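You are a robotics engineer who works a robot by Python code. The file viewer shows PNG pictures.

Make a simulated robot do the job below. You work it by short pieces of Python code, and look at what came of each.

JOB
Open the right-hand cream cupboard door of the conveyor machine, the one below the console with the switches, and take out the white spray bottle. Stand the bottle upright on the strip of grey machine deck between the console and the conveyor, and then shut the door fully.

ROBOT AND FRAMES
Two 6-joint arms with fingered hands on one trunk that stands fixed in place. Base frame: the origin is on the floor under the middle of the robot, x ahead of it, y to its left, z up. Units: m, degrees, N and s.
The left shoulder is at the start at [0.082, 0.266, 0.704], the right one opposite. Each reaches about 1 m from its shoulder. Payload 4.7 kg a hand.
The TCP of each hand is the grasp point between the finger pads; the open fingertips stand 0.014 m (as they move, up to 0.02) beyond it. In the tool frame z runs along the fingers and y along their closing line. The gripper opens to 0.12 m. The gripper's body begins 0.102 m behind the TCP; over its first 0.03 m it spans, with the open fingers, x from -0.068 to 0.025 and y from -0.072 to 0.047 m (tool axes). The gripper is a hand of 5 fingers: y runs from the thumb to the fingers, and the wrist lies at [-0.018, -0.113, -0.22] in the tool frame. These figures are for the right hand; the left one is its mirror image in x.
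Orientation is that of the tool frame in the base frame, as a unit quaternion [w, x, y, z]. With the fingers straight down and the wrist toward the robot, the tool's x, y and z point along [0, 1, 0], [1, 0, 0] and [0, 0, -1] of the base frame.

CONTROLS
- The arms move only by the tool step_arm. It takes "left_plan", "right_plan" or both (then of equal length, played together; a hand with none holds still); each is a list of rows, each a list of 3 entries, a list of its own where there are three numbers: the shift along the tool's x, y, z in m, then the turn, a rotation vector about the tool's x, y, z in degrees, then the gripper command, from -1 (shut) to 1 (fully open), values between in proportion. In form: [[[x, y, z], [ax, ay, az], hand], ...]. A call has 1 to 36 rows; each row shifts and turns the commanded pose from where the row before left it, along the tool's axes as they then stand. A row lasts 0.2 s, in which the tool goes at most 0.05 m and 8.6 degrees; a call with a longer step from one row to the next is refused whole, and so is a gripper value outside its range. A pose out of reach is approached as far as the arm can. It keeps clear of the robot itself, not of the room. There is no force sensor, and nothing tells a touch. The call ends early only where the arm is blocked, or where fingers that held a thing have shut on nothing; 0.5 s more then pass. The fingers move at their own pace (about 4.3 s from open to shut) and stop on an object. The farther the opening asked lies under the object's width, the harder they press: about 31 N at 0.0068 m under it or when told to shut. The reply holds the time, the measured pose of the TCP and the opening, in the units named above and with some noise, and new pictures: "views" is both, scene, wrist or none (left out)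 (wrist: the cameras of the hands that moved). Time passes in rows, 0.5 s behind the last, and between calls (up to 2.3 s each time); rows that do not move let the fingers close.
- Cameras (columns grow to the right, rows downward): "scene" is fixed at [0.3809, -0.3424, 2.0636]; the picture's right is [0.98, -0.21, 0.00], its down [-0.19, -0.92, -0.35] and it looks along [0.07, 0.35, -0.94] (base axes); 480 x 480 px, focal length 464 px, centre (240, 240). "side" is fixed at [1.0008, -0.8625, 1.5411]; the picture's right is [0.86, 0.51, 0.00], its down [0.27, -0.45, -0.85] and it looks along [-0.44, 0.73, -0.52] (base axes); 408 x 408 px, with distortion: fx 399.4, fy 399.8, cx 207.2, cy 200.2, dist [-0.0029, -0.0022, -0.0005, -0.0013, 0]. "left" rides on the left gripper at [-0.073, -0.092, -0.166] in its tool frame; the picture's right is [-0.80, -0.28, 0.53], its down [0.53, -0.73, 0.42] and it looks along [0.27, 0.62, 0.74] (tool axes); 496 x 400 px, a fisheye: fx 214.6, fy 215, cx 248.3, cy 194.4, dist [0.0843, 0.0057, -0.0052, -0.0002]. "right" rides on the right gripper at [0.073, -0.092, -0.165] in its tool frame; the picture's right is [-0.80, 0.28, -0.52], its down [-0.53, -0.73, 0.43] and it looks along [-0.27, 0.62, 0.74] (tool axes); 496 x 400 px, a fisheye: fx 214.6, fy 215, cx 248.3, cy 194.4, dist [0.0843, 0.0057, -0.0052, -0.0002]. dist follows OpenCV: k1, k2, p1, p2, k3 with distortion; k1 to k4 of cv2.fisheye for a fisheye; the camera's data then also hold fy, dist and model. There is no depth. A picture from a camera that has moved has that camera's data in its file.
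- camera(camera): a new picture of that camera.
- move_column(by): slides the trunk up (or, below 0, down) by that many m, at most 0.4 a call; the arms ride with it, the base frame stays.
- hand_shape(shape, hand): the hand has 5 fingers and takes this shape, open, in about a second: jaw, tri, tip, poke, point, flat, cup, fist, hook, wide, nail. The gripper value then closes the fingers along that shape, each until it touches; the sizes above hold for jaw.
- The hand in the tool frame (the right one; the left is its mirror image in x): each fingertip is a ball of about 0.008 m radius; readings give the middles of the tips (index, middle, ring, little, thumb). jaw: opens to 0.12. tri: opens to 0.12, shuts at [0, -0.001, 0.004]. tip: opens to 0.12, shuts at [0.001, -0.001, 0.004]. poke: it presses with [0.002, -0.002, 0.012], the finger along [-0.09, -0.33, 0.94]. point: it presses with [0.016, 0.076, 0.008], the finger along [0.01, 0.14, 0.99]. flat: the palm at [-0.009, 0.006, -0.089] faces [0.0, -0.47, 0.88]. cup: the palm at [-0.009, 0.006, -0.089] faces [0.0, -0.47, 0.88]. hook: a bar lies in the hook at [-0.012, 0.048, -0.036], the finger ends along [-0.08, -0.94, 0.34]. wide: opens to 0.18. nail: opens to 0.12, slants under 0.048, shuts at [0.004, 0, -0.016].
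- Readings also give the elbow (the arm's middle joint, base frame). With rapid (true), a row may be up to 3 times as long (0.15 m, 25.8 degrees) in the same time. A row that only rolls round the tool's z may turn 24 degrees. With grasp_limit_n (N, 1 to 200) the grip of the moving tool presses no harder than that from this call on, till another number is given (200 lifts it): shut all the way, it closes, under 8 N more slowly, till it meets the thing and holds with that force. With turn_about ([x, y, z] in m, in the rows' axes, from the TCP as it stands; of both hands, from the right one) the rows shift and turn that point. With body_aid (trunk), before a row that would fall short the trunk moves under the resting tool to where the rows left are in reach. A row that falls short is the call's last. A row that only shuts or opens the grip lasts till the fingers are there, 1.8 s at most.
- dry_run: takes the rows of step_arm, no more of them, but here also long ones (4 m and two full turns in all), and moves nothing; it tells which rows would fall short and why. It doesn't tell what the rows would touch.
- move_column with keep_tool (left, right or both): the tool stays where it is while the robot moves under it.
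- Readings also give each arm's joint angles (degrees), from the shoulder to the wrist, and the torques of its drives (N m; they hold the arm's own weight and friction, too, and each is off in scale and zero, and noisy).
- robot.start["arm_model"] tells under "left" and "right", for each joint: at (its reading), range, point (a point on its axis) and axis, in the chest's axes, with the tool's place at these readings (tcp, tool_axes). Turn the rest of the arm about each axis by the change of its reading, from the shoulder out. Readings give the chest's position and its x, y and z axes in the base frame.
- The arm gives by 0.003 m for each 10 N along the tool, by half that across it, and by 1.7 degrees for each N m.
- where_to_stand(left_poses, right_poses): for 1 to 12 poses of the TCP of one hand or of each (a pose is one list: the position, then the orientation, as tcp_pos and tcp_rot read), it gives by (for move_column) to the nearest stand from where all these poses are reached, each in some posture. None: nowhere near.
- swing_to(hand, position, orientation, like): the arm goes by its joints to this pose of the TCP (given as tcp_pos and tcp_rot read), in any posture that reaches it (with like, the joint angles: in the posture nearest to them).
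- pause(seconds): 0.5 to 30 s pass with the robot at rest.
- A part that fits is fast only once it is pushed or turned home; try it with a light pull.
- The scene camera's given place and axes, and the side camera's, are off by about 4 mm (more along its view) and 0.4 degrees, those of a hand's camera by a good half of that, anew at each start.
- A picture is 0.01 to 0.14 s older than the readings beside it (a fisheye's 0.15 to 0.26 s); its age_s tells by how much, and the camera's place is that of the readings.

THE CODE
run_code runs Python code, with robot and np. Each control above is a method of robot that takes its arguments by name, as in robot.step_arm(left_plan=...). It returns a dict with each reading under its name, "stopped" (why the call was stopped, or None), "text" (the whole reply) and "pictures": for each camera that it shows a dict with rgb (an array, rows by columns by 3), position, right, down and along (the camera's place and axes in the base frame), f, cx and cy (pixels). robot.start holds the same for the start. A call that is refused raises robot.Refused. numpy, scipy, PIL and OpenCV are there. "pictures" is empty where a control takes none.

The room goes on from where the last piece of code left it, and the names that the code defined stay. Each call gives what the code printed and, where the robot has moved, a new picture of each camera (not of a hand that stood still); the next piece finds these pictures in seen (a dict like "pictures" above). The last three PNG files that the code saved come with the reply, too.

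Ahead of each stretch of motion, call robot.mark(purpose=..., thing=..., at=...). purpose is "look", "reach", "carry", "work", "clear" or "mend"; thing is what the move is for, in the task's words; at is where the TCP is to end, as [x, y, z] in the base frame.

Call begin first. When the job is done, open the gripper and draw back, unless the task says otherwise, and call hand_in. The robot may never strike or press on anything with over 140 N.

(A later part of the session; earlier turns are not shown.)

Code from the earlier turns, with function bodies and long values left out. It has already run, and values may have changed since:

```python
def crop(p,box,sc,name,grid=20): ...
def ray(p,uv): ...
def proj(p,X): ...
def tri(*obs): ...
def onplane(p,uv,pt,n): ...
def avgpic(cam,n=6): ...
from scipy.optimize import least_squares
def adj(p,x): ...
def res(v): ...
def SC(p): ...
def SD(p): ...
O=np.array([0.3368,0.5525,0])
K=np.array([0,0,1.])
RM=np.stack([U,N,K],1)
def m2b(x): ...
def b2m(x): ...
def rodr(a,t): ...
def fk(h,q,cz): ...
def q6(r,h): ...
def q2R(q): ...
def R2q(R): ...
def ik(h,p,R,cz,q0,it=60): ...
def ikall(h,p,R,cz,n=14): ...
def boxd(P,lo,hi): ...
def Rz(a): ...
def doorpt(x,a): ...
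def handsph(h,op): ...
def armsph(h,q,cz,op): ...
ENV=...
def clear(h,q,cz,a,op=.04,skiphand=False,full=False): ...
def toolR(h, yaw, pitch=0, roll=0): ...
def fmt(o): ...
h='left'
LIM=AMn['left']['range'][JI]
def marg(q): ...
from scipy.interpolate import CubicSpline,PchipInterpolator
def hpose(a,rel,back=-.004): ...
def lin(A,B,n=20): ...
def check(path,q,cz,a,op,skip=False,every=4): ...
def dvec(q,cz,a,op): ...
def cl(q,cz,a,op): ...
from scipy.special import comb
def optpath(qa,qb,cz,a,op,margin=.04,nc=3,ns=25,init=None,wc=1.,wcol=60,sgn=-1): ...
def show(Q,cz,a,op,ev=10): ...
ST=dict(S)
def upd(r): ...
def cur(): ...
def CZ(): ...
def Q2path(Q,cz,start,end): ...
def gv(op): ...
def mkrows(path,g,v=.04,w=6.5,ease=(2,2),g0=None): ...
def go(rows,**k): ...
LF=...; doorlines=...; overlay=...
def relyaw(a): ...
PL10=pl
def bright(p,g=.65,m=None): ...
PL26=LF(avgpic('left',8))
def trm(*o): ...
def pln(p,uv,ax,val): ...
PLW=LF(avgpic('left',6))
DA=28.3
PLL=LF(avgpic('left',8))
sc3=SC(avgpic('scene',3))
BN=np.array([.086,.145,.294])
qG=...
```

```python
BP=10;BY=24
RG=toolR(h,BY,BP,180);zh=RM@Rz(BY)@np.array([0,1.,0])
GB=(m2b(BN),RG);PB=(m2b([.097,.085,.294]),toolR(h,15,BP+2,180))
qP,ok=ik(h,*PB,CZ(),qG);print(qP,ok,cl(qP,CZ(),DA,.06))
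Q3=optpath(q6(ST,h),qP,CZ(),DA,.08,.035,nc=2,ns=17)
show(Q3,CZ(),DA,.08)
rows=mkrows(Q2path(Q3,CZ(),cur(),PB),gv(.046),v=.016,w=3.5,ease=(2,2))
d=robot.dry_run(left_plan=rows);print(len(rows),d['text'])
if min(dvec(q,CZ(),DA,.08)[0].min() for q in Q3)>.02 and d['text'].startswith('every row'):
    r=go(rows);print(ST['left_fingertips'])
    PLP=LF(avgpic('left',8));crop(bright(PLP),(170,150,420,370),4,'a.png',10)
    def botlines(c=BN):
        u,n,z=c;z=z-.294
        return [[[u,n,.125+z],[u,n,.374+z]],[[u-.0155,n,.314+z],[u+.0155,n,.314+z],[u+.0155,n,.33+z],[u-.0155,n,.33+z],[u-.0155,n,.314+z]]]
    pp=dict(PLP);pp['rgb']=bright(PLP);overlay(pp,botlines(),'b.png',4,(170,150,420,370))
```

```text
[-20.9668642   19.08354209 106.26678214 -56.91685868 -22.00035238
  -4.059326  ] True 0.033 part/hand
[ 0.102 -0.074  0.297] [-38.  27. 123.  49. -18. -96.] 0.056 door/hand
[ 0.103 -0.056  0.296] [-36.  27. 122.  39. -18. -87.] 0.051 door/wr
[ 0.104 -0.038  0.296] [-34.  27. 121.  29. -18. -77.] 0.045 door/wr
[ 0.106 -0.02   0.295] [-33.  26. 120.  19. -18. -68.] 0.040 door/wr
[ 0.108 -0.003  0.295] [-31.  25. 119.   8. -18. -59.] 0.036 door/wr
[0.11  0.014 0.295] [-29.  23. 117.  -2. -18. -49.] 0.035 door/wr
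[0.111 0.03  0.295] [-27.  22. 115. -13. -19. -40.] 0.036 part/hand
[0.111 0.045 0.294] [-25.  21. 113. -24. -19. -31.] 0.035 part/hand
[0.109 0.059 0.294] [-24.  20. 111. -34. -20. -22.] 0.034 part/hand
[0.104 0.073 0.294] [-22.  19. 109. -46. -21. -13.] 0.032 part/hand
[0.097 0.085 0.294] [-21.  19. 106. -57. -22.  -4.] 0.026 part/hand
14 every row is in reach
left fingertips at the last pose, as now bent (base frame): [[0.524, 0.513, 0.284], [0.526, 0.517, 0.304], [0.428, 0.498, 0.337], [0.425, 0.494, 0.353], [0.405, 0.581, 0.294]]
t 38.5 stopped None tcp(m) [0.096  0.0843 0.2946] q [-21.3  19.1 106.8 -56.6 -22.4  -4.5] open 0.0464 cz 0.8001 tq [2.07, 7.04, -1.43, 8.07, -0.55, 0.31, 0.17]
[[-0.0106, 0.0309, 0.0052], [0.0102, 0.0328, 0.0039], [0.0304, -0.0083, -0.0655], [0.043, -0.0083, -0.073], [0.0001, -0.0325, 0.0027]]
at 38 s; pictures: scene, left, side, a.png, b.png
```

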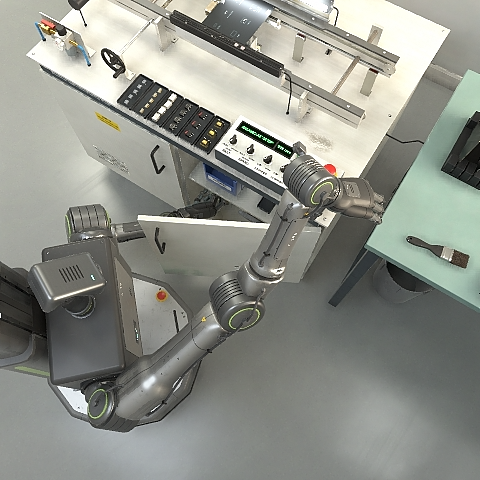

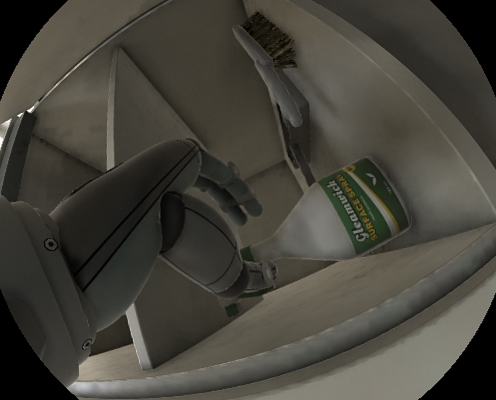

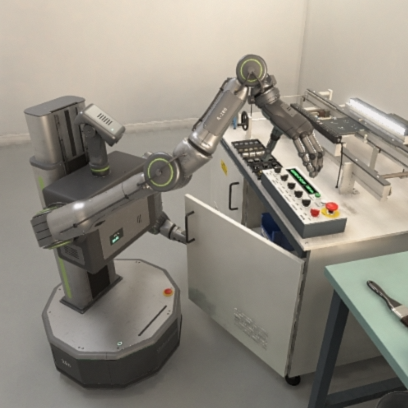

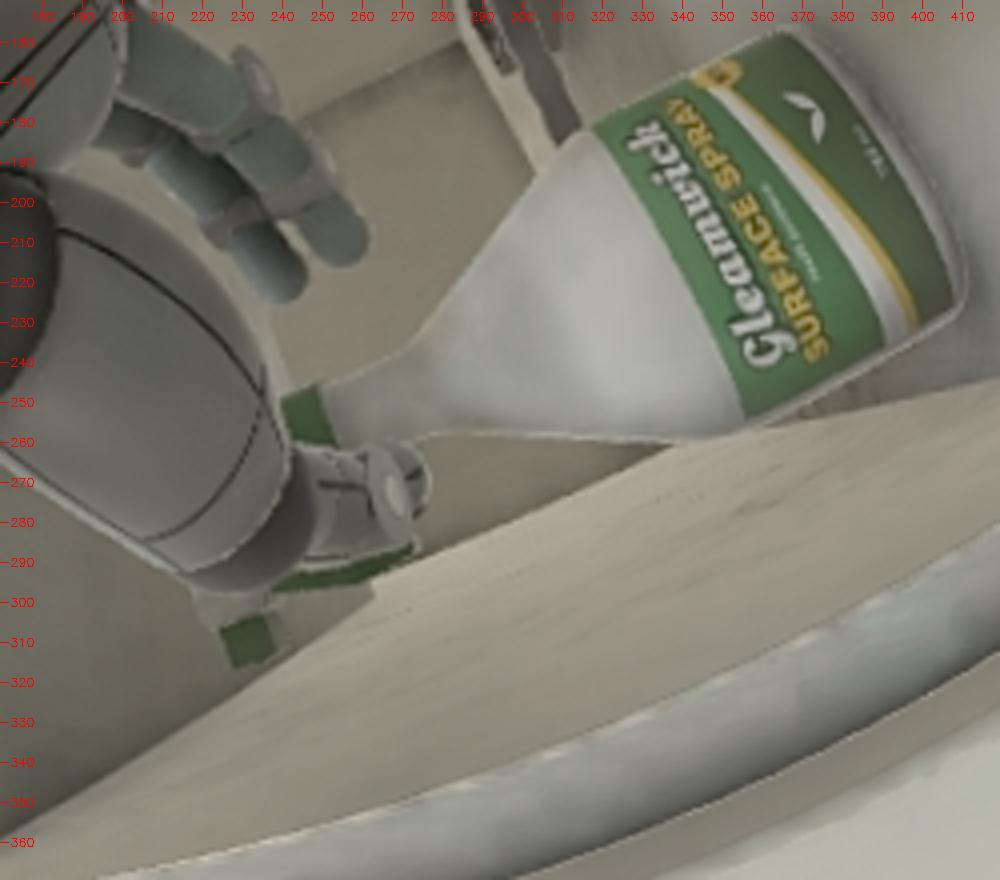

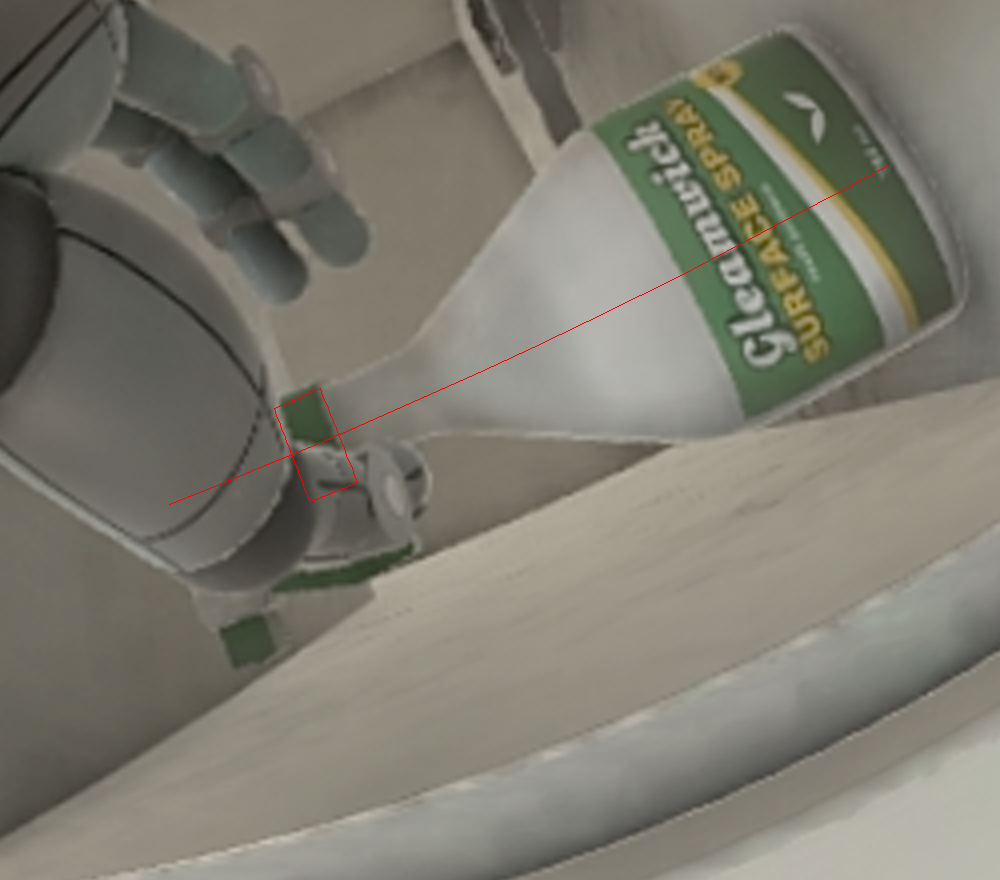

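```python
print('trigger tip',trm((PL26,(375.5,377.5)),(PLL,(271.3,356.3)),(PLW,(417.5,287.3)),(PLP,(273,286.5))))
print('leaf',trm((PLL,(345,286.3)),(PLW,(447,233)),(PLP,(372.5,177.3)),(PL26,(406,326.3))))
print('collar R',trm((PLL,(256.7,327)),(PLP,(249,245.5))))
print('neck base',trm((PLL,(276.5,330.2)),(PLP,(274.5,247.5))))
p,R=cur();tips=np.array(ST['left_fingertips'])@R.T+p
raw=robot.camera(camera='left')['pictures']['left']
print(proj(PLP,tips).round(1),proj(raw,tips).round(1))
print([pln(PLP,uv,2,.125) for uv in[(367,156),(388,172),(402,194),(410,213),(410.5,224)]])
print(b2m(PLP['position']),b2m(PLL['position']))
```

```text
trigger tip (array([0.046, 0.144, 0.306]), [[-0.9, -0.4], [0.4, 0.6], [0.8, 0.1], [-0.3, -0.1]])
leaf (array([0.106, 0.121, 0.148]), [[0.5, 0.1], [0.6, -0.4], [0.3, 0.6], [-0.9, 0.1]])
collar R (array([0.103, 0.147, 0.314]), [[-0.2, -0.1], [0.2, 0.1]])
neck base (array([0.087, 0.146, 0.285]), [[-0.6, -0.3], [0.8, 0.3]])
[[255.8 209.4]
 [238.8 217.5]
 [180.5 241.9]
 [162.3 246.2]
 [265.6 269.7]] [[253.6 210.1]
 [236.4 218.3]
 [176.3 243.4]
 [157.9 247.9]
 [263.4 271.6]]
[array([0.142, 0.147, 0.125]), array([0.105, 0.125, 0.125]), array([0.074, 0.126, 0.125]), array([0.051, 0.133, 0.125]), array([0.04 , 0.145, 0.125])]
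[ 0.05279898 -0.11466996  0.25954408] [-0.03560218 -0.2253934   0.31803177]
at 38 s; pictures: none, as the robot has not moved
```

```python
BN=np.array([.087,.146,.294]);GB=(m2b(BN)-.001*zh,RG)
rows=mkrows(lin(cur(),GB),gv(.04),v=.016,w=3.5,ease=(1,3))+[[[0,0,0],[0,0,0],gv(.04)],[[0,0,0],[0,0,0],-1]]
r=go(rows);print(ST['left_fingertips']);GRASP=cur()
PLG=LF(avgpic('left',6));pp=dict(PLG);pp['rgb']=bright(PLG);overlay(pp,botlines(BN),'a.png',3,(150,60,480,380))
```

```text
t 42.2 stopped None tcp(m) [0.0864 0.1454 0.2936] q [-13.8  21.   99.1 -62.  -30.8   2.4] open 0.0264 cz 0.8011 tq [4.63, 9.0, -1.35, 8.67, -0.65, 0.52, 0.13]
[[-0.0099, 0.0272, 0.004], [0.0109, 0.0246, 0.0037], [0.0295, -0.0087, -0.0737], [0.0431, -0.0084, -0.0808], [0.0004, -0.0163, 0.0034]]
at 42 s; pictures: scene, left, side, a.png
```

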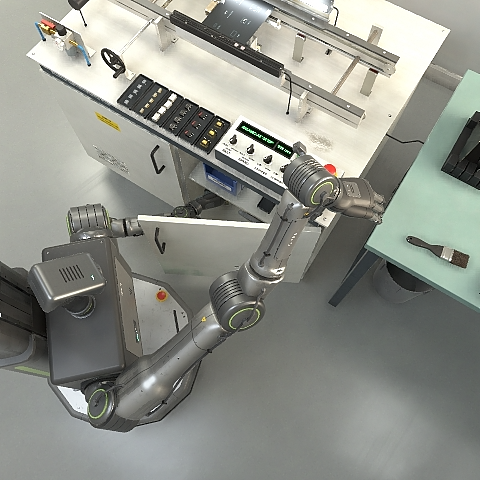

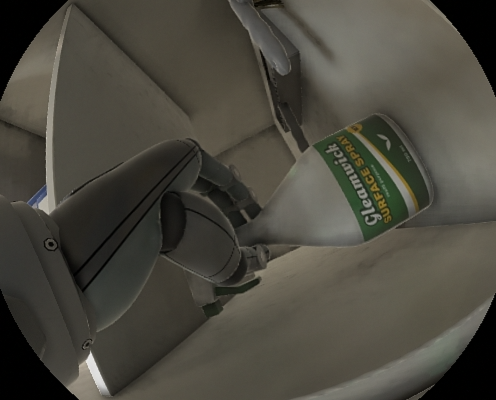

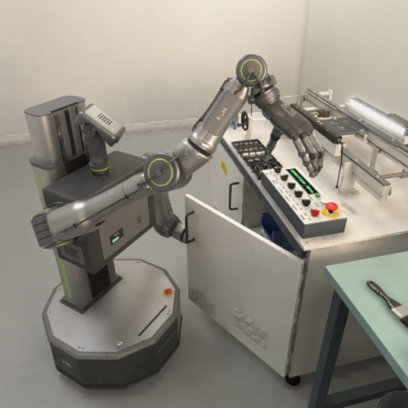

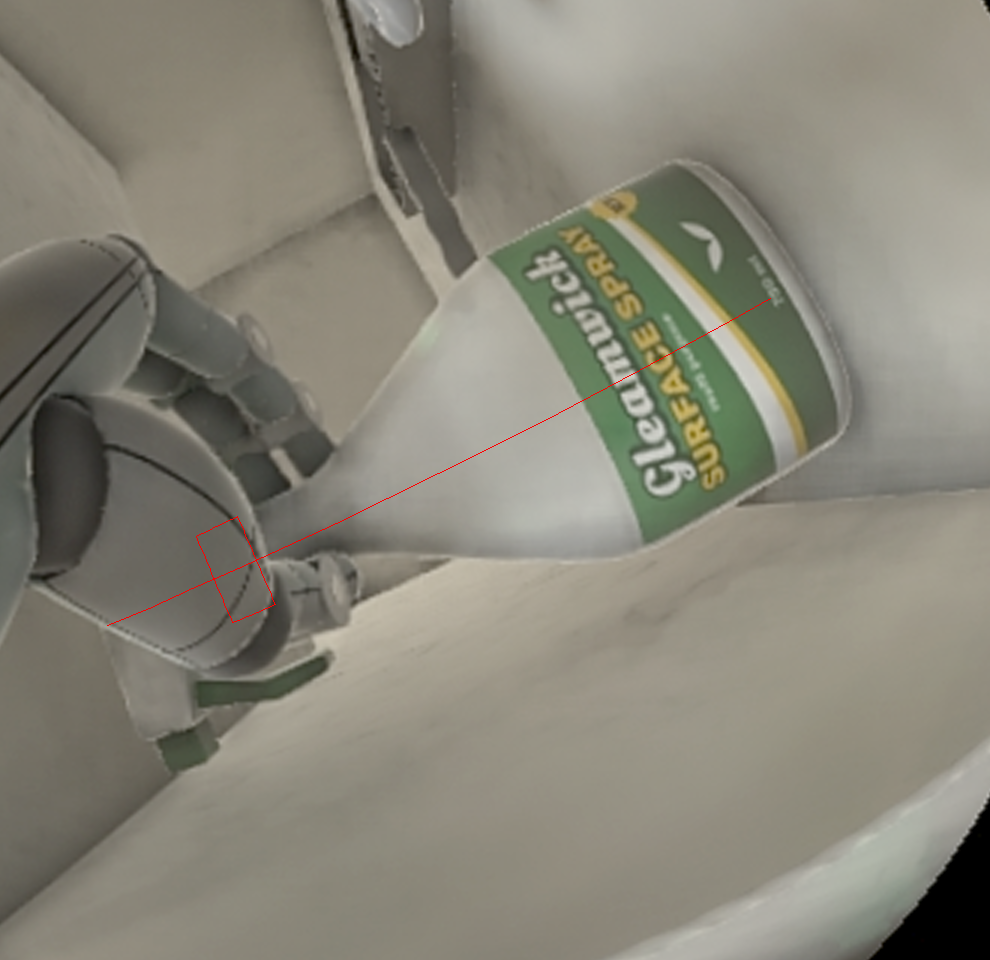

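```python
p,R=GRASP
sp=[(du,0,z,.026) for du in(-.027,0,.027) for z in(.151,.19)]+[(0,0,.24,.03),(-.04,0,.36,.014),(-.01,0,.358,.017),(.022,0,.355,.018),(-.041,0,.315,.009)]
HELD=np.array([np.r_[(m2b([BN[0]+a,BN[1]+b,c])-p)@R,r_] for a,b,c,r_ in sp]);UPT=K@R
def optpath(qa,qb,cz,a,op,margin=.04,nc=3,ns=25,init=None,wc=1.,wcol=60,j6=16,wup=0):
    ts=np.linspace(0,1,ns);n=nc+1
    Bz=lambda ts:np.array([comb(n,k)*ts**k*(1-ts)**(n-k) for k in range(n+1)]).T
    B=Bz(ts)
    da=np.minimum(dvec(qa,cz,a,op)[0],margin);db=np.minimum(dvec(qb,cz,a,op)[0],margin)
    pa=fk('left',qa,cz)[0];pb=fk('left',qb,cz)[0]
    def f(x):
        Q=B@np.r_[[qa],x.reshape(-1,6),[qb]];r=[]
        F=[fk('left',q,cz) for q in Q];Pp=np.array([k[0] for k in F])
        for q,p in zip(Q[1:-1],Pp[1:-1]):
            m=np.minimum(margin,np.minimum(da+.12*np.linalg.norm(p-pa),db+.12*np.linalg.norm(p-pb)))
            r.append(wcol*np.maximum(0,m-dvec(q,cz,a,op)[0]).max(0))
        r+=[np.radians(np.diff(Q,axis=0)).ravel()*1.0,wc*8*np.diff(Pp,axis=0).ravel(),
            .2*np.maximum(0,LIM[:,0]+4-Q).ravel(),.2*np.maximum(0,Q-LIM[:,1]+4).ravel(),.05*np.maximum(0,j6+Q[:,4]),wup*np.array([(k[1]@UPT)[:2] for k in F]).ravel()]
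        return np.concatenate(r)
    x0=np.array([qa+(qb-qa)*k/n for k in range(1,n)]) if init is None else np.array(init,float)
    o=least_squares(f,x0.ravel(),max_nfev=40,x_scale=10)
    return Bz(np.linspace(0,1,101))@np.r_[[qa],o.x.reshape(-1,6),[qb]]
def spl(keys_,n=81):
    A=np.array(keys_,float);s=np.r_[0,np.cumsum(np.linalg.norm(np.diff(A[:,:3],axis=0),axis=1))]
    V=PchipInterpolator(s,A)(np.linspace(0,s[-1],n));return [(m2b(v[:3]),toolR(h,v[3],v[4],180)) for v in V]
def chk(path,q,cz,a,op,ev=8):
    Q=[]
    for i,(p,R) in enumerate(path):
        q,ok=ik(h,p,R,cz,q);Q.append(q)
        if i%ev==0 or not ok:print(ok,b2m(p).round(3),q.round(),cl(q,cz,a[i] if np.ndim(a) else a,op),'tilt',np.degrees(np.arccos(min(1,(R@UPT)[2]))).round(1))
    return np.array(Q)
OUT=[[.089,.144,.306,24,10],[.103,.08,.306,13,10],[.108,.02,.31,2,15],[.108,-.02,.335,-6,16],[.105,-.06,.385,-13,12],[.10,-.08,.43,-15,10]]
Qo=chk(spl(OUT),q6(ST,h),CZ(),DA,.03,5)
print([cl(Qo[-1],c,DA,.03) for c in np.linspace(.8,1.15,8)])
PLACE=np.array([.28,.207,.775+.169])
robot.mark(purpose='carry',thing='white spray bottle',at=m2b(PLACE).tolist())
r=go(mkrows(lin(cur(),spl(OUT)[0]),-1,v=.005,ease=(1,1)));print(ST['left_fingertips'])
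PLU=LF(avgpic('left',6));pp=dict(PLU);pp['rgb']=bright(PLU);overlay(pp,botlines(b2m(cur()[0])+[0,.001,0]),'a.png',3,(150,60,480,380))
```

```text
True [0.089 0.144 0.306] [-14.  21. 101. -58. -32.  -1.] 0.011 floor/held tilt 0.2
True [0.094 0.127 0.306] [-16.  20. 103. -59. -29.  -2.] 0.011 floor/held tilt 0.2
True [0.098 0.109 0.306] [-18.  20. 105. -59. -26.  -3.] 0.011 floor/held tilt 0.2
True [0.101 0.092 0.306] [-20.  19. 106. -59. -22.  -3.] 0.011 floor/held tilt 0.2
True [0.104 0.074 0.306] [-22.  19. 108. -59. -19.  -4.] 0.011 floor/held tilt 0.3
True [0.106 0.056 0.307] [-25.  19. 110. -53. -16.  -9.] 0.012 floor/held tilt 1.8
True [0.107 0.038 0.308] [-27.  20. 113. -42. -14. -19.] 0.013 floor/held tilt 3.8
True [0.108 0.02  0.31 ] [-29.  20. 115. -30. -12. -29.] 0.015 floor/held tilt 5.2
True [0.108 0.004 0.316] [-31.  21. 117. -19. -10. -40.] 0.017 shelf/held tilt 5.8
True [ 0.108 -0.011  0.327] [-33.  23. 119.  -5.  -9. -53.] 0.016 shelf/held tilt 6.1
True [ 0.108 -0.024  0.339] [-35.  24. 122.   6.  -9. -64.] 0.023 shelf/held tilt 6.1
True [ 0.107 -0.037  0.352] [-37.  25. 124.  15.  -8. -73.] 0.035 shelf/held tilt 5.2
True [ 0.106 -0.048  0.366] [-39.  25. 126.  24.  -6. -83.] 0.044 door/wr tilt 3.8
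True [ 0.105 -0.058  0.381] [-40.  26. 128.  31.  -6. -89.] 0.049 door/hand tilt 2.4
True [ 0.104 -0.066  0.397] [-42.  27. 130.  30.  -5. -89.] 0.047 door/hand tilt 1.6
True [ 0.102 -0.074  0.413] [-43.  29. 133.  24.  -5. -82.] 0.044 door/hand tilt 0.8
True [ 0.1  -0.08  0.43] [-44.  30. 135.  11.  -6. -69.] 0.040 door/hand tilt 0.2
['0.040 door/hand', '0.040 door/hand', '0.040 door/hand', '0.040 door/hand', '0.040 door/hand', '0.036 deck/held', '0.037 deck/held', '0.044 deck/held']
t 43.5 stopped None tcp(m) [0.0894 0.1421 0.3063] q [-14.   21.3 101.7 -58.2 -32.   -1.7] open 0.0262 cz 0.801 tq [7.72, 11.57, -1.42, 12.04, -1.96, 0.36, -0.16]
[[-0.0105, 0.0263, 0.0055], [0.011, 0.0247, 0.0038], [0.0294, -0.005, -0.0776], [0.0437, -0.0077, -0.0837], [-0.0014, -0.0163, 0.0026]]
at 44 s; pictures: scene, left, side, a.png
```

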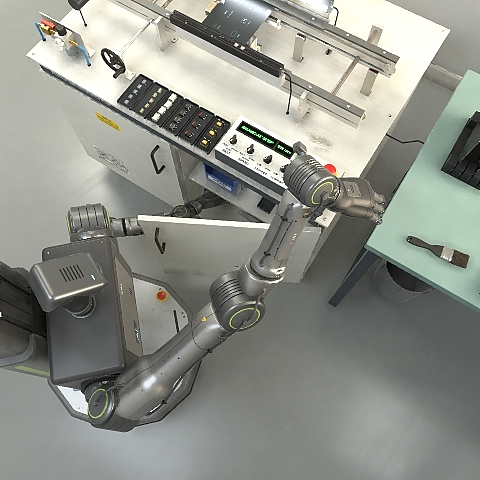

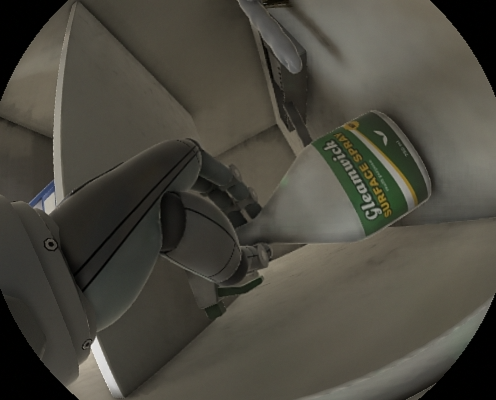

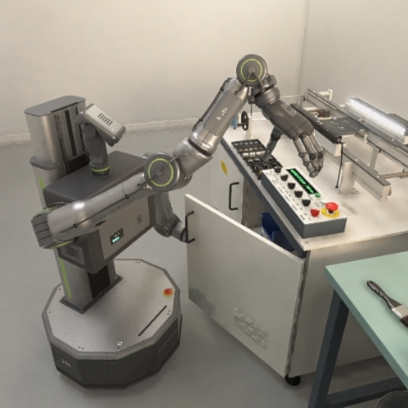

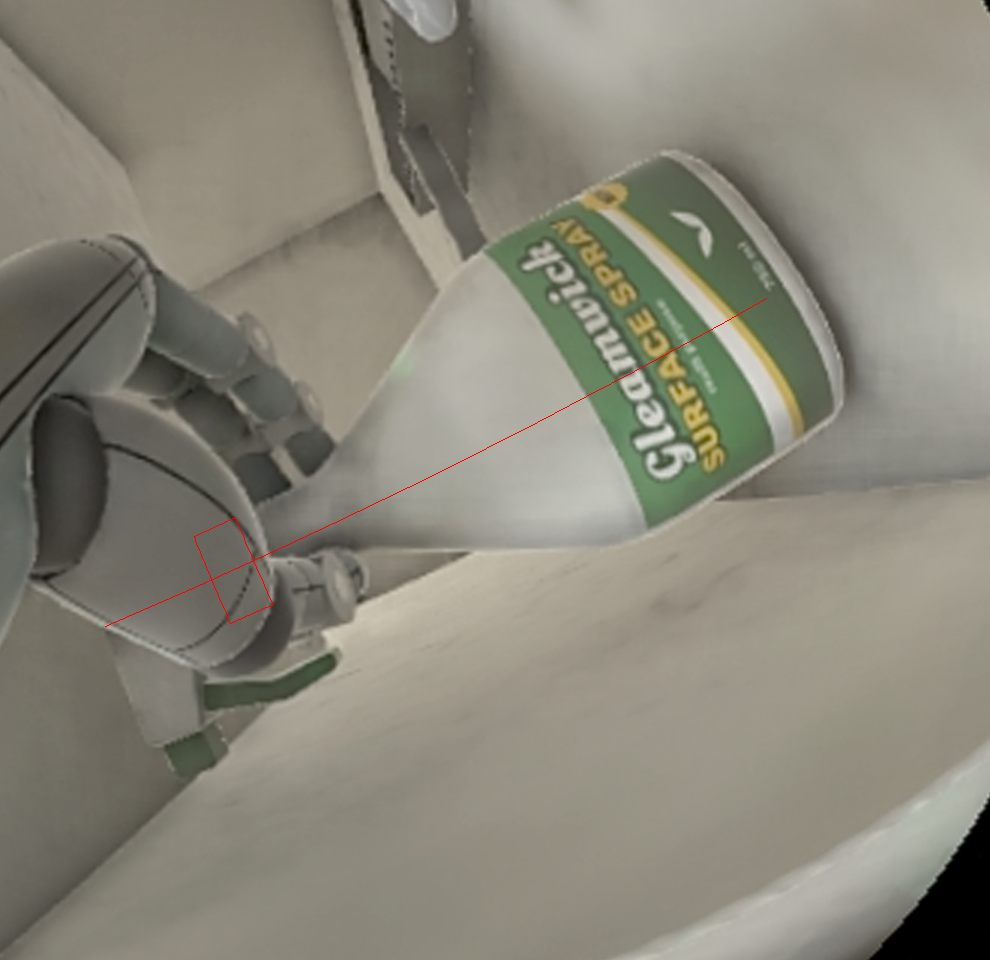

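```python
OUT=[[*b2m(cur()[0]),24,10],[.103,.08,.311,13,10],[.108,.02,.314,2,15],[.109,-.025,.33,-9,16],[.106,-.06,.355,-17,13],[.10,-.088,.39,-21,11]]
pout=spl(OUT);Qo=chk(pout,q6(ST,h),CZ(),DA,.03,8)
print([cl(Qo[-1],c,DA,.03) for c in np.linspace(.8,1.15,8)])
PY=-8
AB=(m2b(PLACE+[0,0,.10]),toolR(h,PY,BP,180))
qA,ok=ik(h,*AB,1.15,[9,52,119,26,-46,-48]);print(qA,ok,cl(qA,1.15,DA,.03))
qPl,ok=ik(h,m2b(PLACE),AB[1],1.15,qA);D,ks,nm=dvec(qPl,1.15,DA,.05);print(qPl,ok,{k:(round(float(d.min()),3),str(nm[d.argmin()])) for k,d in zip(ks,D) if d.min()<.06})
Q4=optpath(Qo[-1],qA,1.15,DA,.03,.04,init=[[-50,50,140,20,-20,-50],[-20,90,140,30,-60,-20],[10,80,130,30,-60,-30]],j6=12,wup=10)
for q in Q4[::8]:print(b2m(fk(h,q,1.15)[0]).round(3),q.round(),cl(q,1.15,DA,.03),np.degrees(np.arccos(min(1,(fk(h,q,1.15)[1]@UPT)[2]))).round(1))
```

```text
True [0.089 0.142 0.306] [-14.  21. 101. -58. -32.  -2.] 0.012 floor/held tilt 0.2
True [0.096 0.117 0.308] [-17.  20. 104. -58. -28.  -3.] 0.014 floor/held tilt 0.2
True [0.101 0.092 0.31 ] [-20.  19. 107. -58. -23.  -5.] 0.016 floor/held tilt 0.2
True [0.105 0.066 0.312] [-24.  19. 110. -55. -18.  -8.] 0.016 shelf/held tilt 0.8
True [0.107 0.04  0.313] [-27.  20. 113. -41. -15. -19.] 0.015 shelf/held tilt 3.6
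True [0.108 0.014 0.315] [-30.  21. 116. -25. -11. -34.] 0.016 shelf/held tilt 5.4
True [ 0.109 -0.011  0.323] [-33.  23. 119.   1.  -8. -59.] 0.018 shelf/held tilt 6.1
True [ 0.109 -0.034  0.335] [-36.  25. 121.  41.  -6. -98.] 0.031 shelf/held tilt 5.9
True [ 0.107 -0.055  0.351] [ -39.   27.  122.   92.   -6. -150.] 0.051 shelf/held tilt 3.7
True [ 0.104 -0.073  0.369] [ -42.   28.  125.  111.   -8. -169.] 0.053 door/hand tilt 2.2
False [ 0.103 -0.079  0.376] [ -43.   29.  126.  115.   -8. -172.] 0.049 door/hand tilt 1.8
False [ 0.102 -0.081  0.379] [ -43.   29.  126.  116.   -8. -172.] 0.047 door/hand tilt 1.7
False [ 0.102 -0.083  0.382] [ -43.   30.  127.  116.   -8. -172.] 0.046 door/hand tilt 1.6
False [ 0.101 -0.085  0.384] [ -44.   30.  127.  117.   -8. -172.] 0.045 door/hand tilt 1.4
False [ 0.101 -0.086  0.387] [ -44.   30.  127.  118.   -8. -172.] 0.043 door/hand tilt 1.3
False [ 0.1   -0.088  0.39 ] [ -44.   30.  128.  118.   -8. -172.] 0.042 door/hand tilt 1.2
['0.042 door/hand', '0.042 door/hand', '0.042 door/hand', '0.042 door/hand', '0.042 door/hand', '0.042 door/hand', '0.036 deck/held', '0.041 deck/held']
[ 16.69695911  56.8123267  124.38209268  21.57078385 -53.83443251
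 -42.55381796] True 0.021 clamp/held
[  9.13510957  46.09135871 119.5073115   14.92630579 -43.91966421
 -49.73822307] True {'top': (0.0, 'held'), 'deck': (0.0, 'held'), 'console': (0.017, 'held'), 'rail': (0.038, 'held'), 'clamp': (0.03, 'held'), 'post': (0.026, 'held')}
[ 0.101 -0.09   0.736] [ -44.   30.  128.  118.   -8. -172.] 0.041 deck/held 4.8
[ 0.102 -0.068  0.792] [-44.  39. 135.  -5.  -4. -42.] 0.037 deck/held 4.1
[ 0.092 -0.081  0.831] [-49.  50. 139. -83.  -5.  36.] 0.038 deck/held 0.2
[ 0.084 -0.111  0.857] [ -55.   61.  141. -124.  -12.   77.] 0.051 deck/held 3.1
[ 0.085 -0.146  0.879] [ -61.   72.  142. -139.  -20.   92.] 0.052 door/held 2.4
[ 0.093 -0.153  0.908] [ -65.   82.  142. -133.  -31.   90.] 0.059 door/held 1.5
[ 0.106 -0.112  0.941] [ -64.   91.  143. -115.  -41.   79.] 0.059 deck/held 5.9
[ 0.114 -0.032  0.969] [-59.  98. 143. -90. -51.  64.] 0.005 trays/held 7.7
[0.106 0.052 0.995] [-50. 101. 144. -62. -59.  49.] 0.024 console/held 7.7
[0.091 0.115 1.022] [-36. 101. 143. -35. -64.  34.] 0.048 console/held 6.8
[0.092 0.153 1.044] [-20.  96. 142. -12. -66.  19.] 0.057 console/held 3.2
[0.131 0.177 1.056] [ -3.  85. 138.   6. -64.   2.] 0.037 console/held 2.2
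[0.219 0.198 1.056] [ 11.  68. 130.  18. -58. -24.] 0.036 console/held 3.4
at 44 s; pictures: none, as the robot has not moved
```

```python
for cz_ in(1.2,1.3):
  for pos in([.0,-.04,1.0],[.1,-.04,1.0],[.1,-.08,.9],[.12,.1,1.04],[.28,.2,1.03],[.28,.207,.944]):
    s=''
    for yaw in(-35,-22,-10,0):
      qs_=[q for q in ikall(h,m2b(pos),toolR(h,yaw,BP,180),cz_,10) if q[4]<0]
      s+=f' | {yaw}:'+' '.join(str(q.round().astype(int).tolist()).replace(' ','') for q in qs_)
    print(cz_,pos,s)
```

```text
1.2 [0.0, -0.04, 1.0]  | -35: | -22: | -10: | 0:
1.2 [0.1, -0.04, 1.0]  | -35: | -22: | -10: | 0:
1.2 [0.1, -0.08, 0.9]  | -35:[-49,62,137,-136,-11,95] | -22:[-47,49,143,-42,-10,-4] | -10: | 0:
1.2 [0.12, 0.1, 1.04]  | -35: | -22: | -10: | 0:
1.2 [0.28, 0.2, 1.03]  | -35:[6,64,109,87,-23,-103] | -22:[7,59,117,40,-30,-60] | -10:[11,51,122,19,-46,-47] | 0:[14,43,124,7,-59,-46]
1.2 [0.28, 0.207, 0.944]  | -35:[4,54,102,96,-25,-124] | -22:[4,49,110,46,-25,-78] | -10:[6,42,115,16,-36,-56] | 0:[8,35,117,1,-46,-49]
1.3 [0.0, -0.04, 1.0]  | -35: | -22: | -10:[-59,62,138,-84,-29,46] | 0:[-54,51,143,-61,-32,18]
1.3 [0.1, -0.04, 1.0]  | -35:[-46,67,132,-133,-14,97] | -22:[-44,56,139,-55,-12,15] | -10: | 0:
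1.3 [0.1, -0.08, 0.9]  | -35: | -22: | -10:[-43,22,132,17,-6,-80] | 0:[-42,12,134,-11,-12,-59]
1.3 [0.12, 0.1, 1.04]  | -35:[-33,80,118,-137,-18,119] | -22:[-32,74,126,-63,-15,43] | -10:[-27,65,133,-25,-28,1] | 0:[-21,55,137,-16,-42,-15]
1.3 [0.28, 0.2, 1.03]  | -35:[3,53,103,96,-25,-125] | -22:[3,48,110,45,-24,-79] | -10:[5,41,115,15,-35,-57] | 0:[7,34,117,0,-45,-50]
1.3 [0.28, 0.207, 0.944]  | -35: | -22:[2,40,100,64,-19,-108] | -10:[2,34,104,18,-23,-68] | 0:[4,28,106,-5,-31,-52]
at 44 s; pictures: none, as the robot has not moved
```

```python
OUT=[[*b2m(cur()[0]),24,10],[.103,.08,.311,13,10],[.108,.02,.314,2,15],[.108,-.02,.333,-6,16],[.106,-.055,.37,-13,15],[.103,-.08,.42,-16,14]]
pout=spl(OUT);Qo=chk(pout,q6(ST,h),CZ(),DA,.03,10)
for cz_ in(1.2,1.3):
  for u in(-.1,0,.1,.2,.3):
    s=''
    for yaw in(-50,-40,-30,-20,-10):
      qs_=[q for q in ikall(h,m2b([u,-.05,1.0 if u<.15 else 1.05]),toolR(h,yaw,BP+3,180),cz_,10) if q[4]<0]
      s+=f' | {yaw}:'+' '.join(str(q.round().astype(int).tolist()).replace(' ','') for q in qs_)
    print(cz_,u,s)
```

```text
True [0.089 0.142 0.306] [-14.  21. 101. -58. -32.  -2.] 0.012 floor/held tilt 0.2
True [0.098 0.109 0.309] [-18.  20. 105. -58. -26.  -4.] 0.014 floor/held tilt 0.2
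True [0.104 0.075 0.311] [-22.  19. 109. -57. -20.  -6.] 0.016 shelf/held tilt 0.3
True [0.107 0.04  0.313] [-27.  20. 113. -42. -15. -19.] 0.015 shelf/held tilt 3.5
True [0.108 0.007 0.317] [-31.  21. 117. -21. -11. -38.] 0.015 shelf/held tilt 5.7
True [ 0.108 -0.023  0.335] [-35.  23. 121.   6.  -9. -64.] 0.023 shelf/held tilt 6.2
True [ 0.107 -0.047  0.36 ] [-38.  26. 125.  28.  -8. -85.] 0.044 shelf/held tilt 5.5
True [ 0.105 -0.066  0.388] [-41.  29. 130.  31.  -8. -86.] 0.051 door/hand tilt 4.8
True [ 0.103 -0.08   0.42 ] [-44.  32. 135.  19.  -9. -73.] 0.043 door/hand tilt 4.2
1.2 -0.1  | -50: | -40: | -30: | -20: | -10:
1.2 0  | -50: | -40: | -30: | -20: | -10:
1.2 0.1  | -50: | -40: | -30: | -20: | -10:
1.2 0.2  | -50: | -40: | -30: | -20: | -10:
1.2 0.3  | -50: | -40: | -30: | -20: | -10:
1.3 -0.1  | -50: | -40: | -30: | -20: | -10:
1.3 0  | -50:[-65,89,117,-147,-51,113] | -40: | -30: | -20:[-64,73,135,-103,-33,69] | -10:[-60,63,140,-80,-30,44]
1.3 0.1  | -50:[-47,77,126,-164,-27,132] | -40:[-48,72,132,-142,-17,110] | -30:[-47,65,137,-92,-10,57] | -20:[-44,55,142,-36,-16,-3] | -10:
1.3 0.2  | -50: | -40:[-29,64,142,30,-11,-58] | -30: | -20: | -10:
1.3 0.3  | -50:[-9,47,137,70,-34,-98] | -40:[-9,39,142,46,-41,-82] | -30: | -20: | -10:
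at 44 s; pictures: none, as the robot has not moved
```

```python
CARRY=[[.103,-.08,.99,-16,14],[.113,.0,1.025,-14,12],[.165,.12,1.045,-8,10],[.255,.2,1.04,-5,10],[.275,.209,1.01,-5,10],[.277,.209,.97,-5,10]]
Qc=chk(spl(CARRY),Qo[-1],1.37,DA,.03,8)
print(ik(h,m2b([.277,.209,.94]),toolR(h,-5,10,180),1.37,Qc[-1]))
rows=mkrows(pout,-1,v=.014,w=2.5,ease=(3,3))
d=robot.dry_run(left_plan=rows);print(len(rows),d['text'])
if d['text'].startswith('every row'):
    r=go(rows);print(ST['left_fingertips'])
    PLO=LF(avgpic('left',4));crop(bright(PLO),(150,60,480,380),3,'a.png')
```

```text
True [ 0.103 -0.08   0.99 ] [-44.  32. 136.  18.  -9. -72.] 0.069 trays/held tilt 4.2
True [ 0.106 -0.042  1.01 ] [-40.  39. 135.  -7. -12. -42.] 0.053 trays/held tilt 3.2
True [ 0.112 -0.004  1.024] [-36.  44. 134. -15. -15. -29.] 0.040 console/held tilt 2.3
True [0.122 0.035 1.033] [-31.  46. 132. -16. -18. -25.] 0.028 console/held tilt 1.5
True [0.139 0.075 1.041] [-25.  47. 129. -11. -21. -28.] 0.021 console/held tilt 0.7
True [0.159 0.111 1.045] [-19.  45. 125.  -6. -24. -34.] 0.017 console/held tilt 0.2
True [0.185 0.144 1.045] [-12.  43. 121.  -1. -26. -40.] 0.016 console/held tilt 0.2
True [0.219 0.175 1.043] [ -5.  39. 116.   3. -29. -47.] 0.017 console/held tilt 0.2
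True [0.251 0.198 1.041] [  0.  36. 112.   5. -30. -53.] 0.026 console/held tilt 0.2
True [0.275 0.209 1.012] [  3.  31. 105.   6. -26. -58.] 0.020 clamp/held tilt 0.2
True [0.277 0.209 0.97 ] [  2.  28. 100.   5. -20. -61.] 0.021 console/held tilt 0.2
(array([  1.82313856,  26.24232208,  95.14596512,   5.28613879,
       -15.34534236, -62.73505046]), True)
24 every row is in reach
left fingertips at the last pose, as now bent (base frame): [[0.369, 0.403, 0.409], [0.372, 0.406, 0.43], [0.292, 0.395, 0.468], [0.289, 0.396, 0.483], [0.349, 0.439, 0.418]]
t 48.8 stopped None tcp(m) [ 0.1033 -0.0795  0.4204] q [-43.7  31.7 135.9  16.6  -9.2 -70.7] open 0.0255 cz 0.801 tq [-5.46, 8.76, -1.35, 12.01, -0.22, 3.64, -0.07]
[[-0.0112, 0.026, 0.0052], [0.0109, 0.0251, 0.0038], [0.0294, -0.005, -0.0776], [0.0437, -0.0077, -0.0837], [-0.0003, -0.0153, 0.0037]]
at 49 s; pictures: scene, left, side, a.png
```

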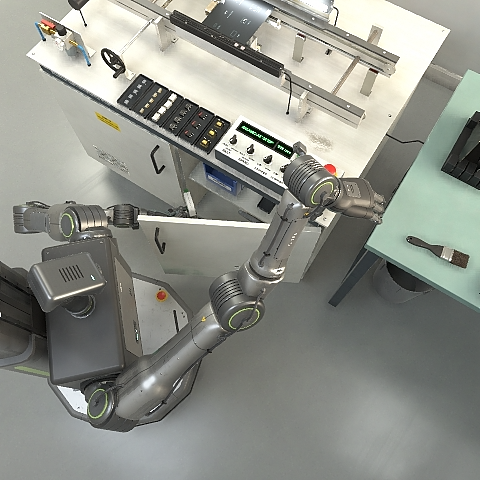

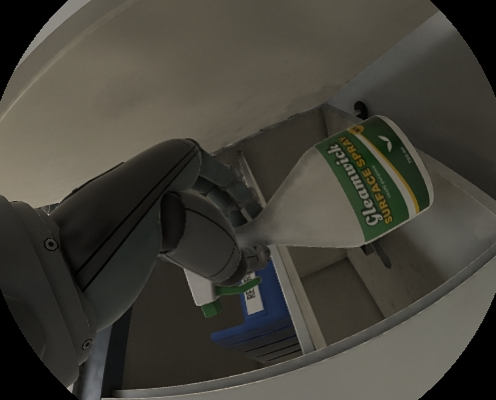

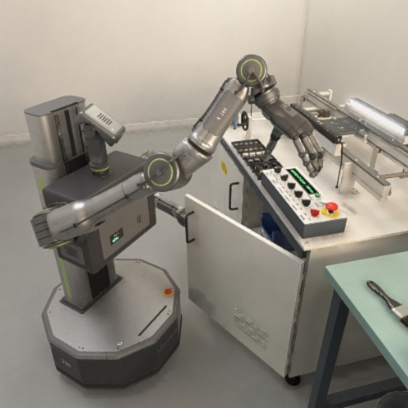

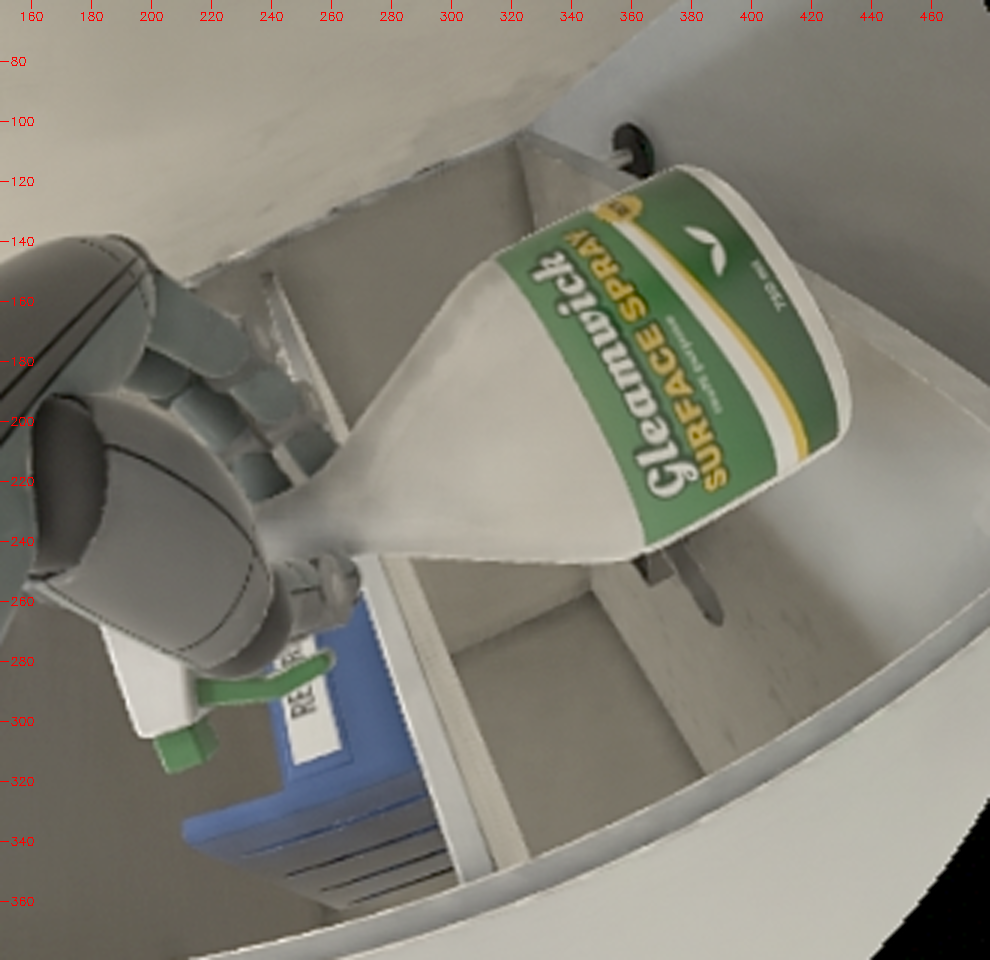

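```python
cs=[dvec(q6(ST,h),c,DA,.03)[0].min() for c in np.linspace(.8,1.37,40)];print(min(cs))
if min(cs)>.02:
    r=upd(robot.move_column(by=.4))
    PLa=LF(avgpic('left',1))
    if ST['left_opening']>.02 and not r['stopped']:r=upd(robot.move_column(by=.17))
    PLb=LF(avgpic('left',4));crop(bright(PLb,1,255),(100,0,496,400),2,'a.png')
    CARRY=[[*b2m(cur()[0]),-16,14],[.111,.0,1.028,-14,12],[.155,.125,1.052,-8,10],[.25,.203,1.048,-5,10],[.275,.209,1.015,-5,10],[.277,.209,.975,-5,10]]
    pc=spl(CARRY);Qc=chk(pc,q6(ST,h),CZ(),DA,.03,8)
    rows=mkrows([cur()]+pc[1:],-1,v=.022,w=3,ease=(4,4));print(len(rows),robot.dry_run(left_plan=rows)['text'])
```

```text
0.028362770400630274
t 54.2 stopped None tcp(m) [ 0.1025 -0.0786  0.8194] q [-43.8  31.7 135.8  16.4  -9.  -70.5] open 0.0254 cz 1.2 tq [-5.46, 8.75, -1.31, 11.88, -0.24, 3.53, -0.13]
t 57.0 stopped None tcp(m) [ 0.1028 -0.0779  0.9897] q [-43.9  31.7 135.9  16.6  -9.  -70.7] open 0.0251 cz 1.3706 tq [-5.62, 8.67, -1.58, 11.9, -0.25, 3.58, -0.1]
True [ 0.103 -0.078  0.99 ] [-43.  32. 135.  17.  -9. -71.] 0.067 trays/held tilt 4.2
True [ 0.105 -0.04   1.011] [-40.  39. 135.  -8. -12. -40.] 0.054 trays/held tilt 3.1
True [ 0.111 -0.002  1.028] [-36.  45. 134. -17. -15. -26.] 0.042 console/held tilt 2.2
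True [0.119 0.039 1.038] [-31.  48. 132. -18. -18. -22.] 0.033 console/held tilt 1.4
True [0.133 0.081 1.047] [-25.  49. 129. -14. -22. -23.] 0.029 console/held tilt 0.6
True [0.151 0.118 1.052] [-19.  48. 125.  -9. -24. -29.] 0.025 console/held tilt 0.2
True [0.177 0.152 1.052] [-13.  46. 121.  -2. -26. -37.] 0.023 console/held tilt 0.2
True [0.213 0.183 1.051] [ -5.  41. 116.   3. -28. -45.] 0.026 console/held tilt 0.2
True [0.248 0.202 1.048] [  0.  37. 112.   5. -30. -52.] 0.027 clamp/held tilt 0.2
True [0.275 0.209 1.017] [  3.  32. 106.   6. -27. -57.] 0.020 clamp/held tilt 0.2
True [0.277 0.209 0.975] [  2.  28. 100.   5. -21. -60.] 0.021 console/held tilt 0.2
24 every row is in reach
left fingertips at the last pose, as now bent (base frame): [[0.699, 0.485, 0.963], [0.701, 0.488, 0.983], [0.622, 0.461, 1.018], [0.619, 0.46, 1.033], [0.672, 0.517, 0.975]]
at 57 s; pictures: scene, right, left, side, a.png
```

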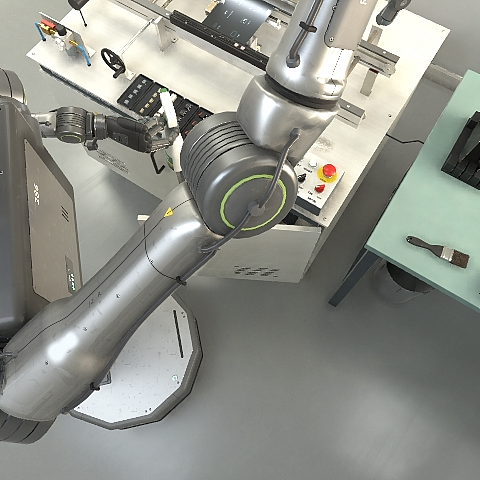

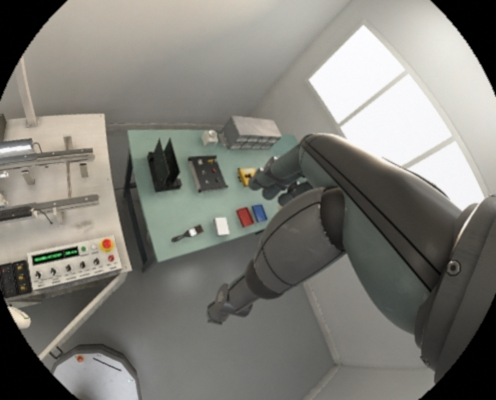

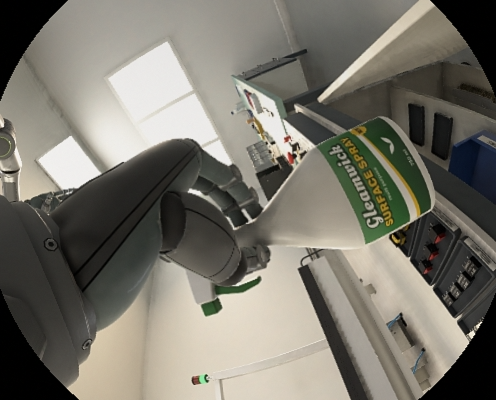

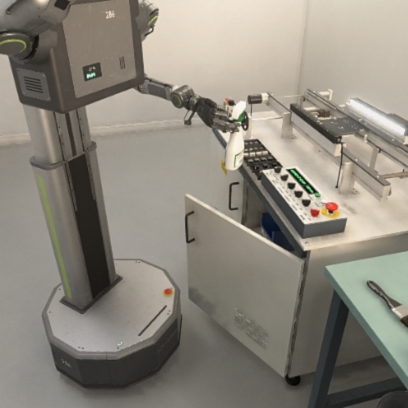

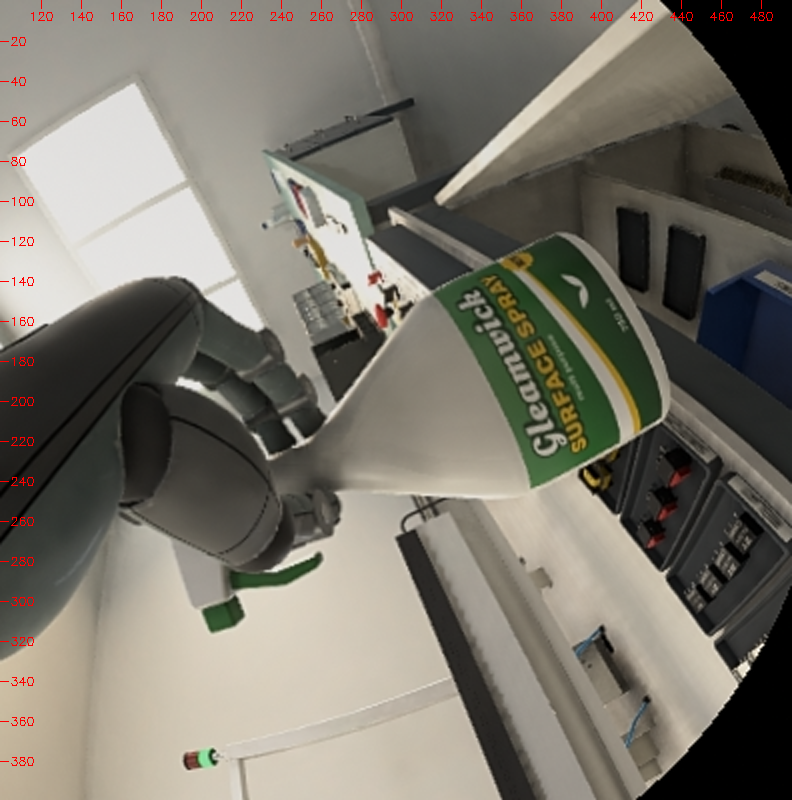

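```python
r=go(rows);print(ST['left_fingertips'])
PLc=LF(avgpic('left',6));sd4=SD(avgpic('side',6));
crop(bright(PLc,.9,255),(170,40,496,400),3,'a.png');crop(sd4,(260,70,380,230),6,'b.png',10)
p,R=cur();print('tilt',b2m(O+R@UPT))
```

```text
t 62.9 stopped None tcp(m) [0.2777 0.2065 0.9758] q [  1.5  28.5 101.8   5.4 -21.5 -60.7] open 0.0266 cz 1.3702 tq [16.31, 13.33, -1.12, 11.85, -0.66, 3.36, -0.1]
[[-0.0111, 0.0255, 0.0042], [0.0093, 0.0257, 0.0043], [0.0294, -0.005, -0.0776], [0.0437, -0.0077, -0.0837], [-0.002, -0.0164, 0.0024]]
tilt [0.00315358 0.00442561 0.99998523]
at 63 s; pictures: scene, left, side, a.png, b.png
```

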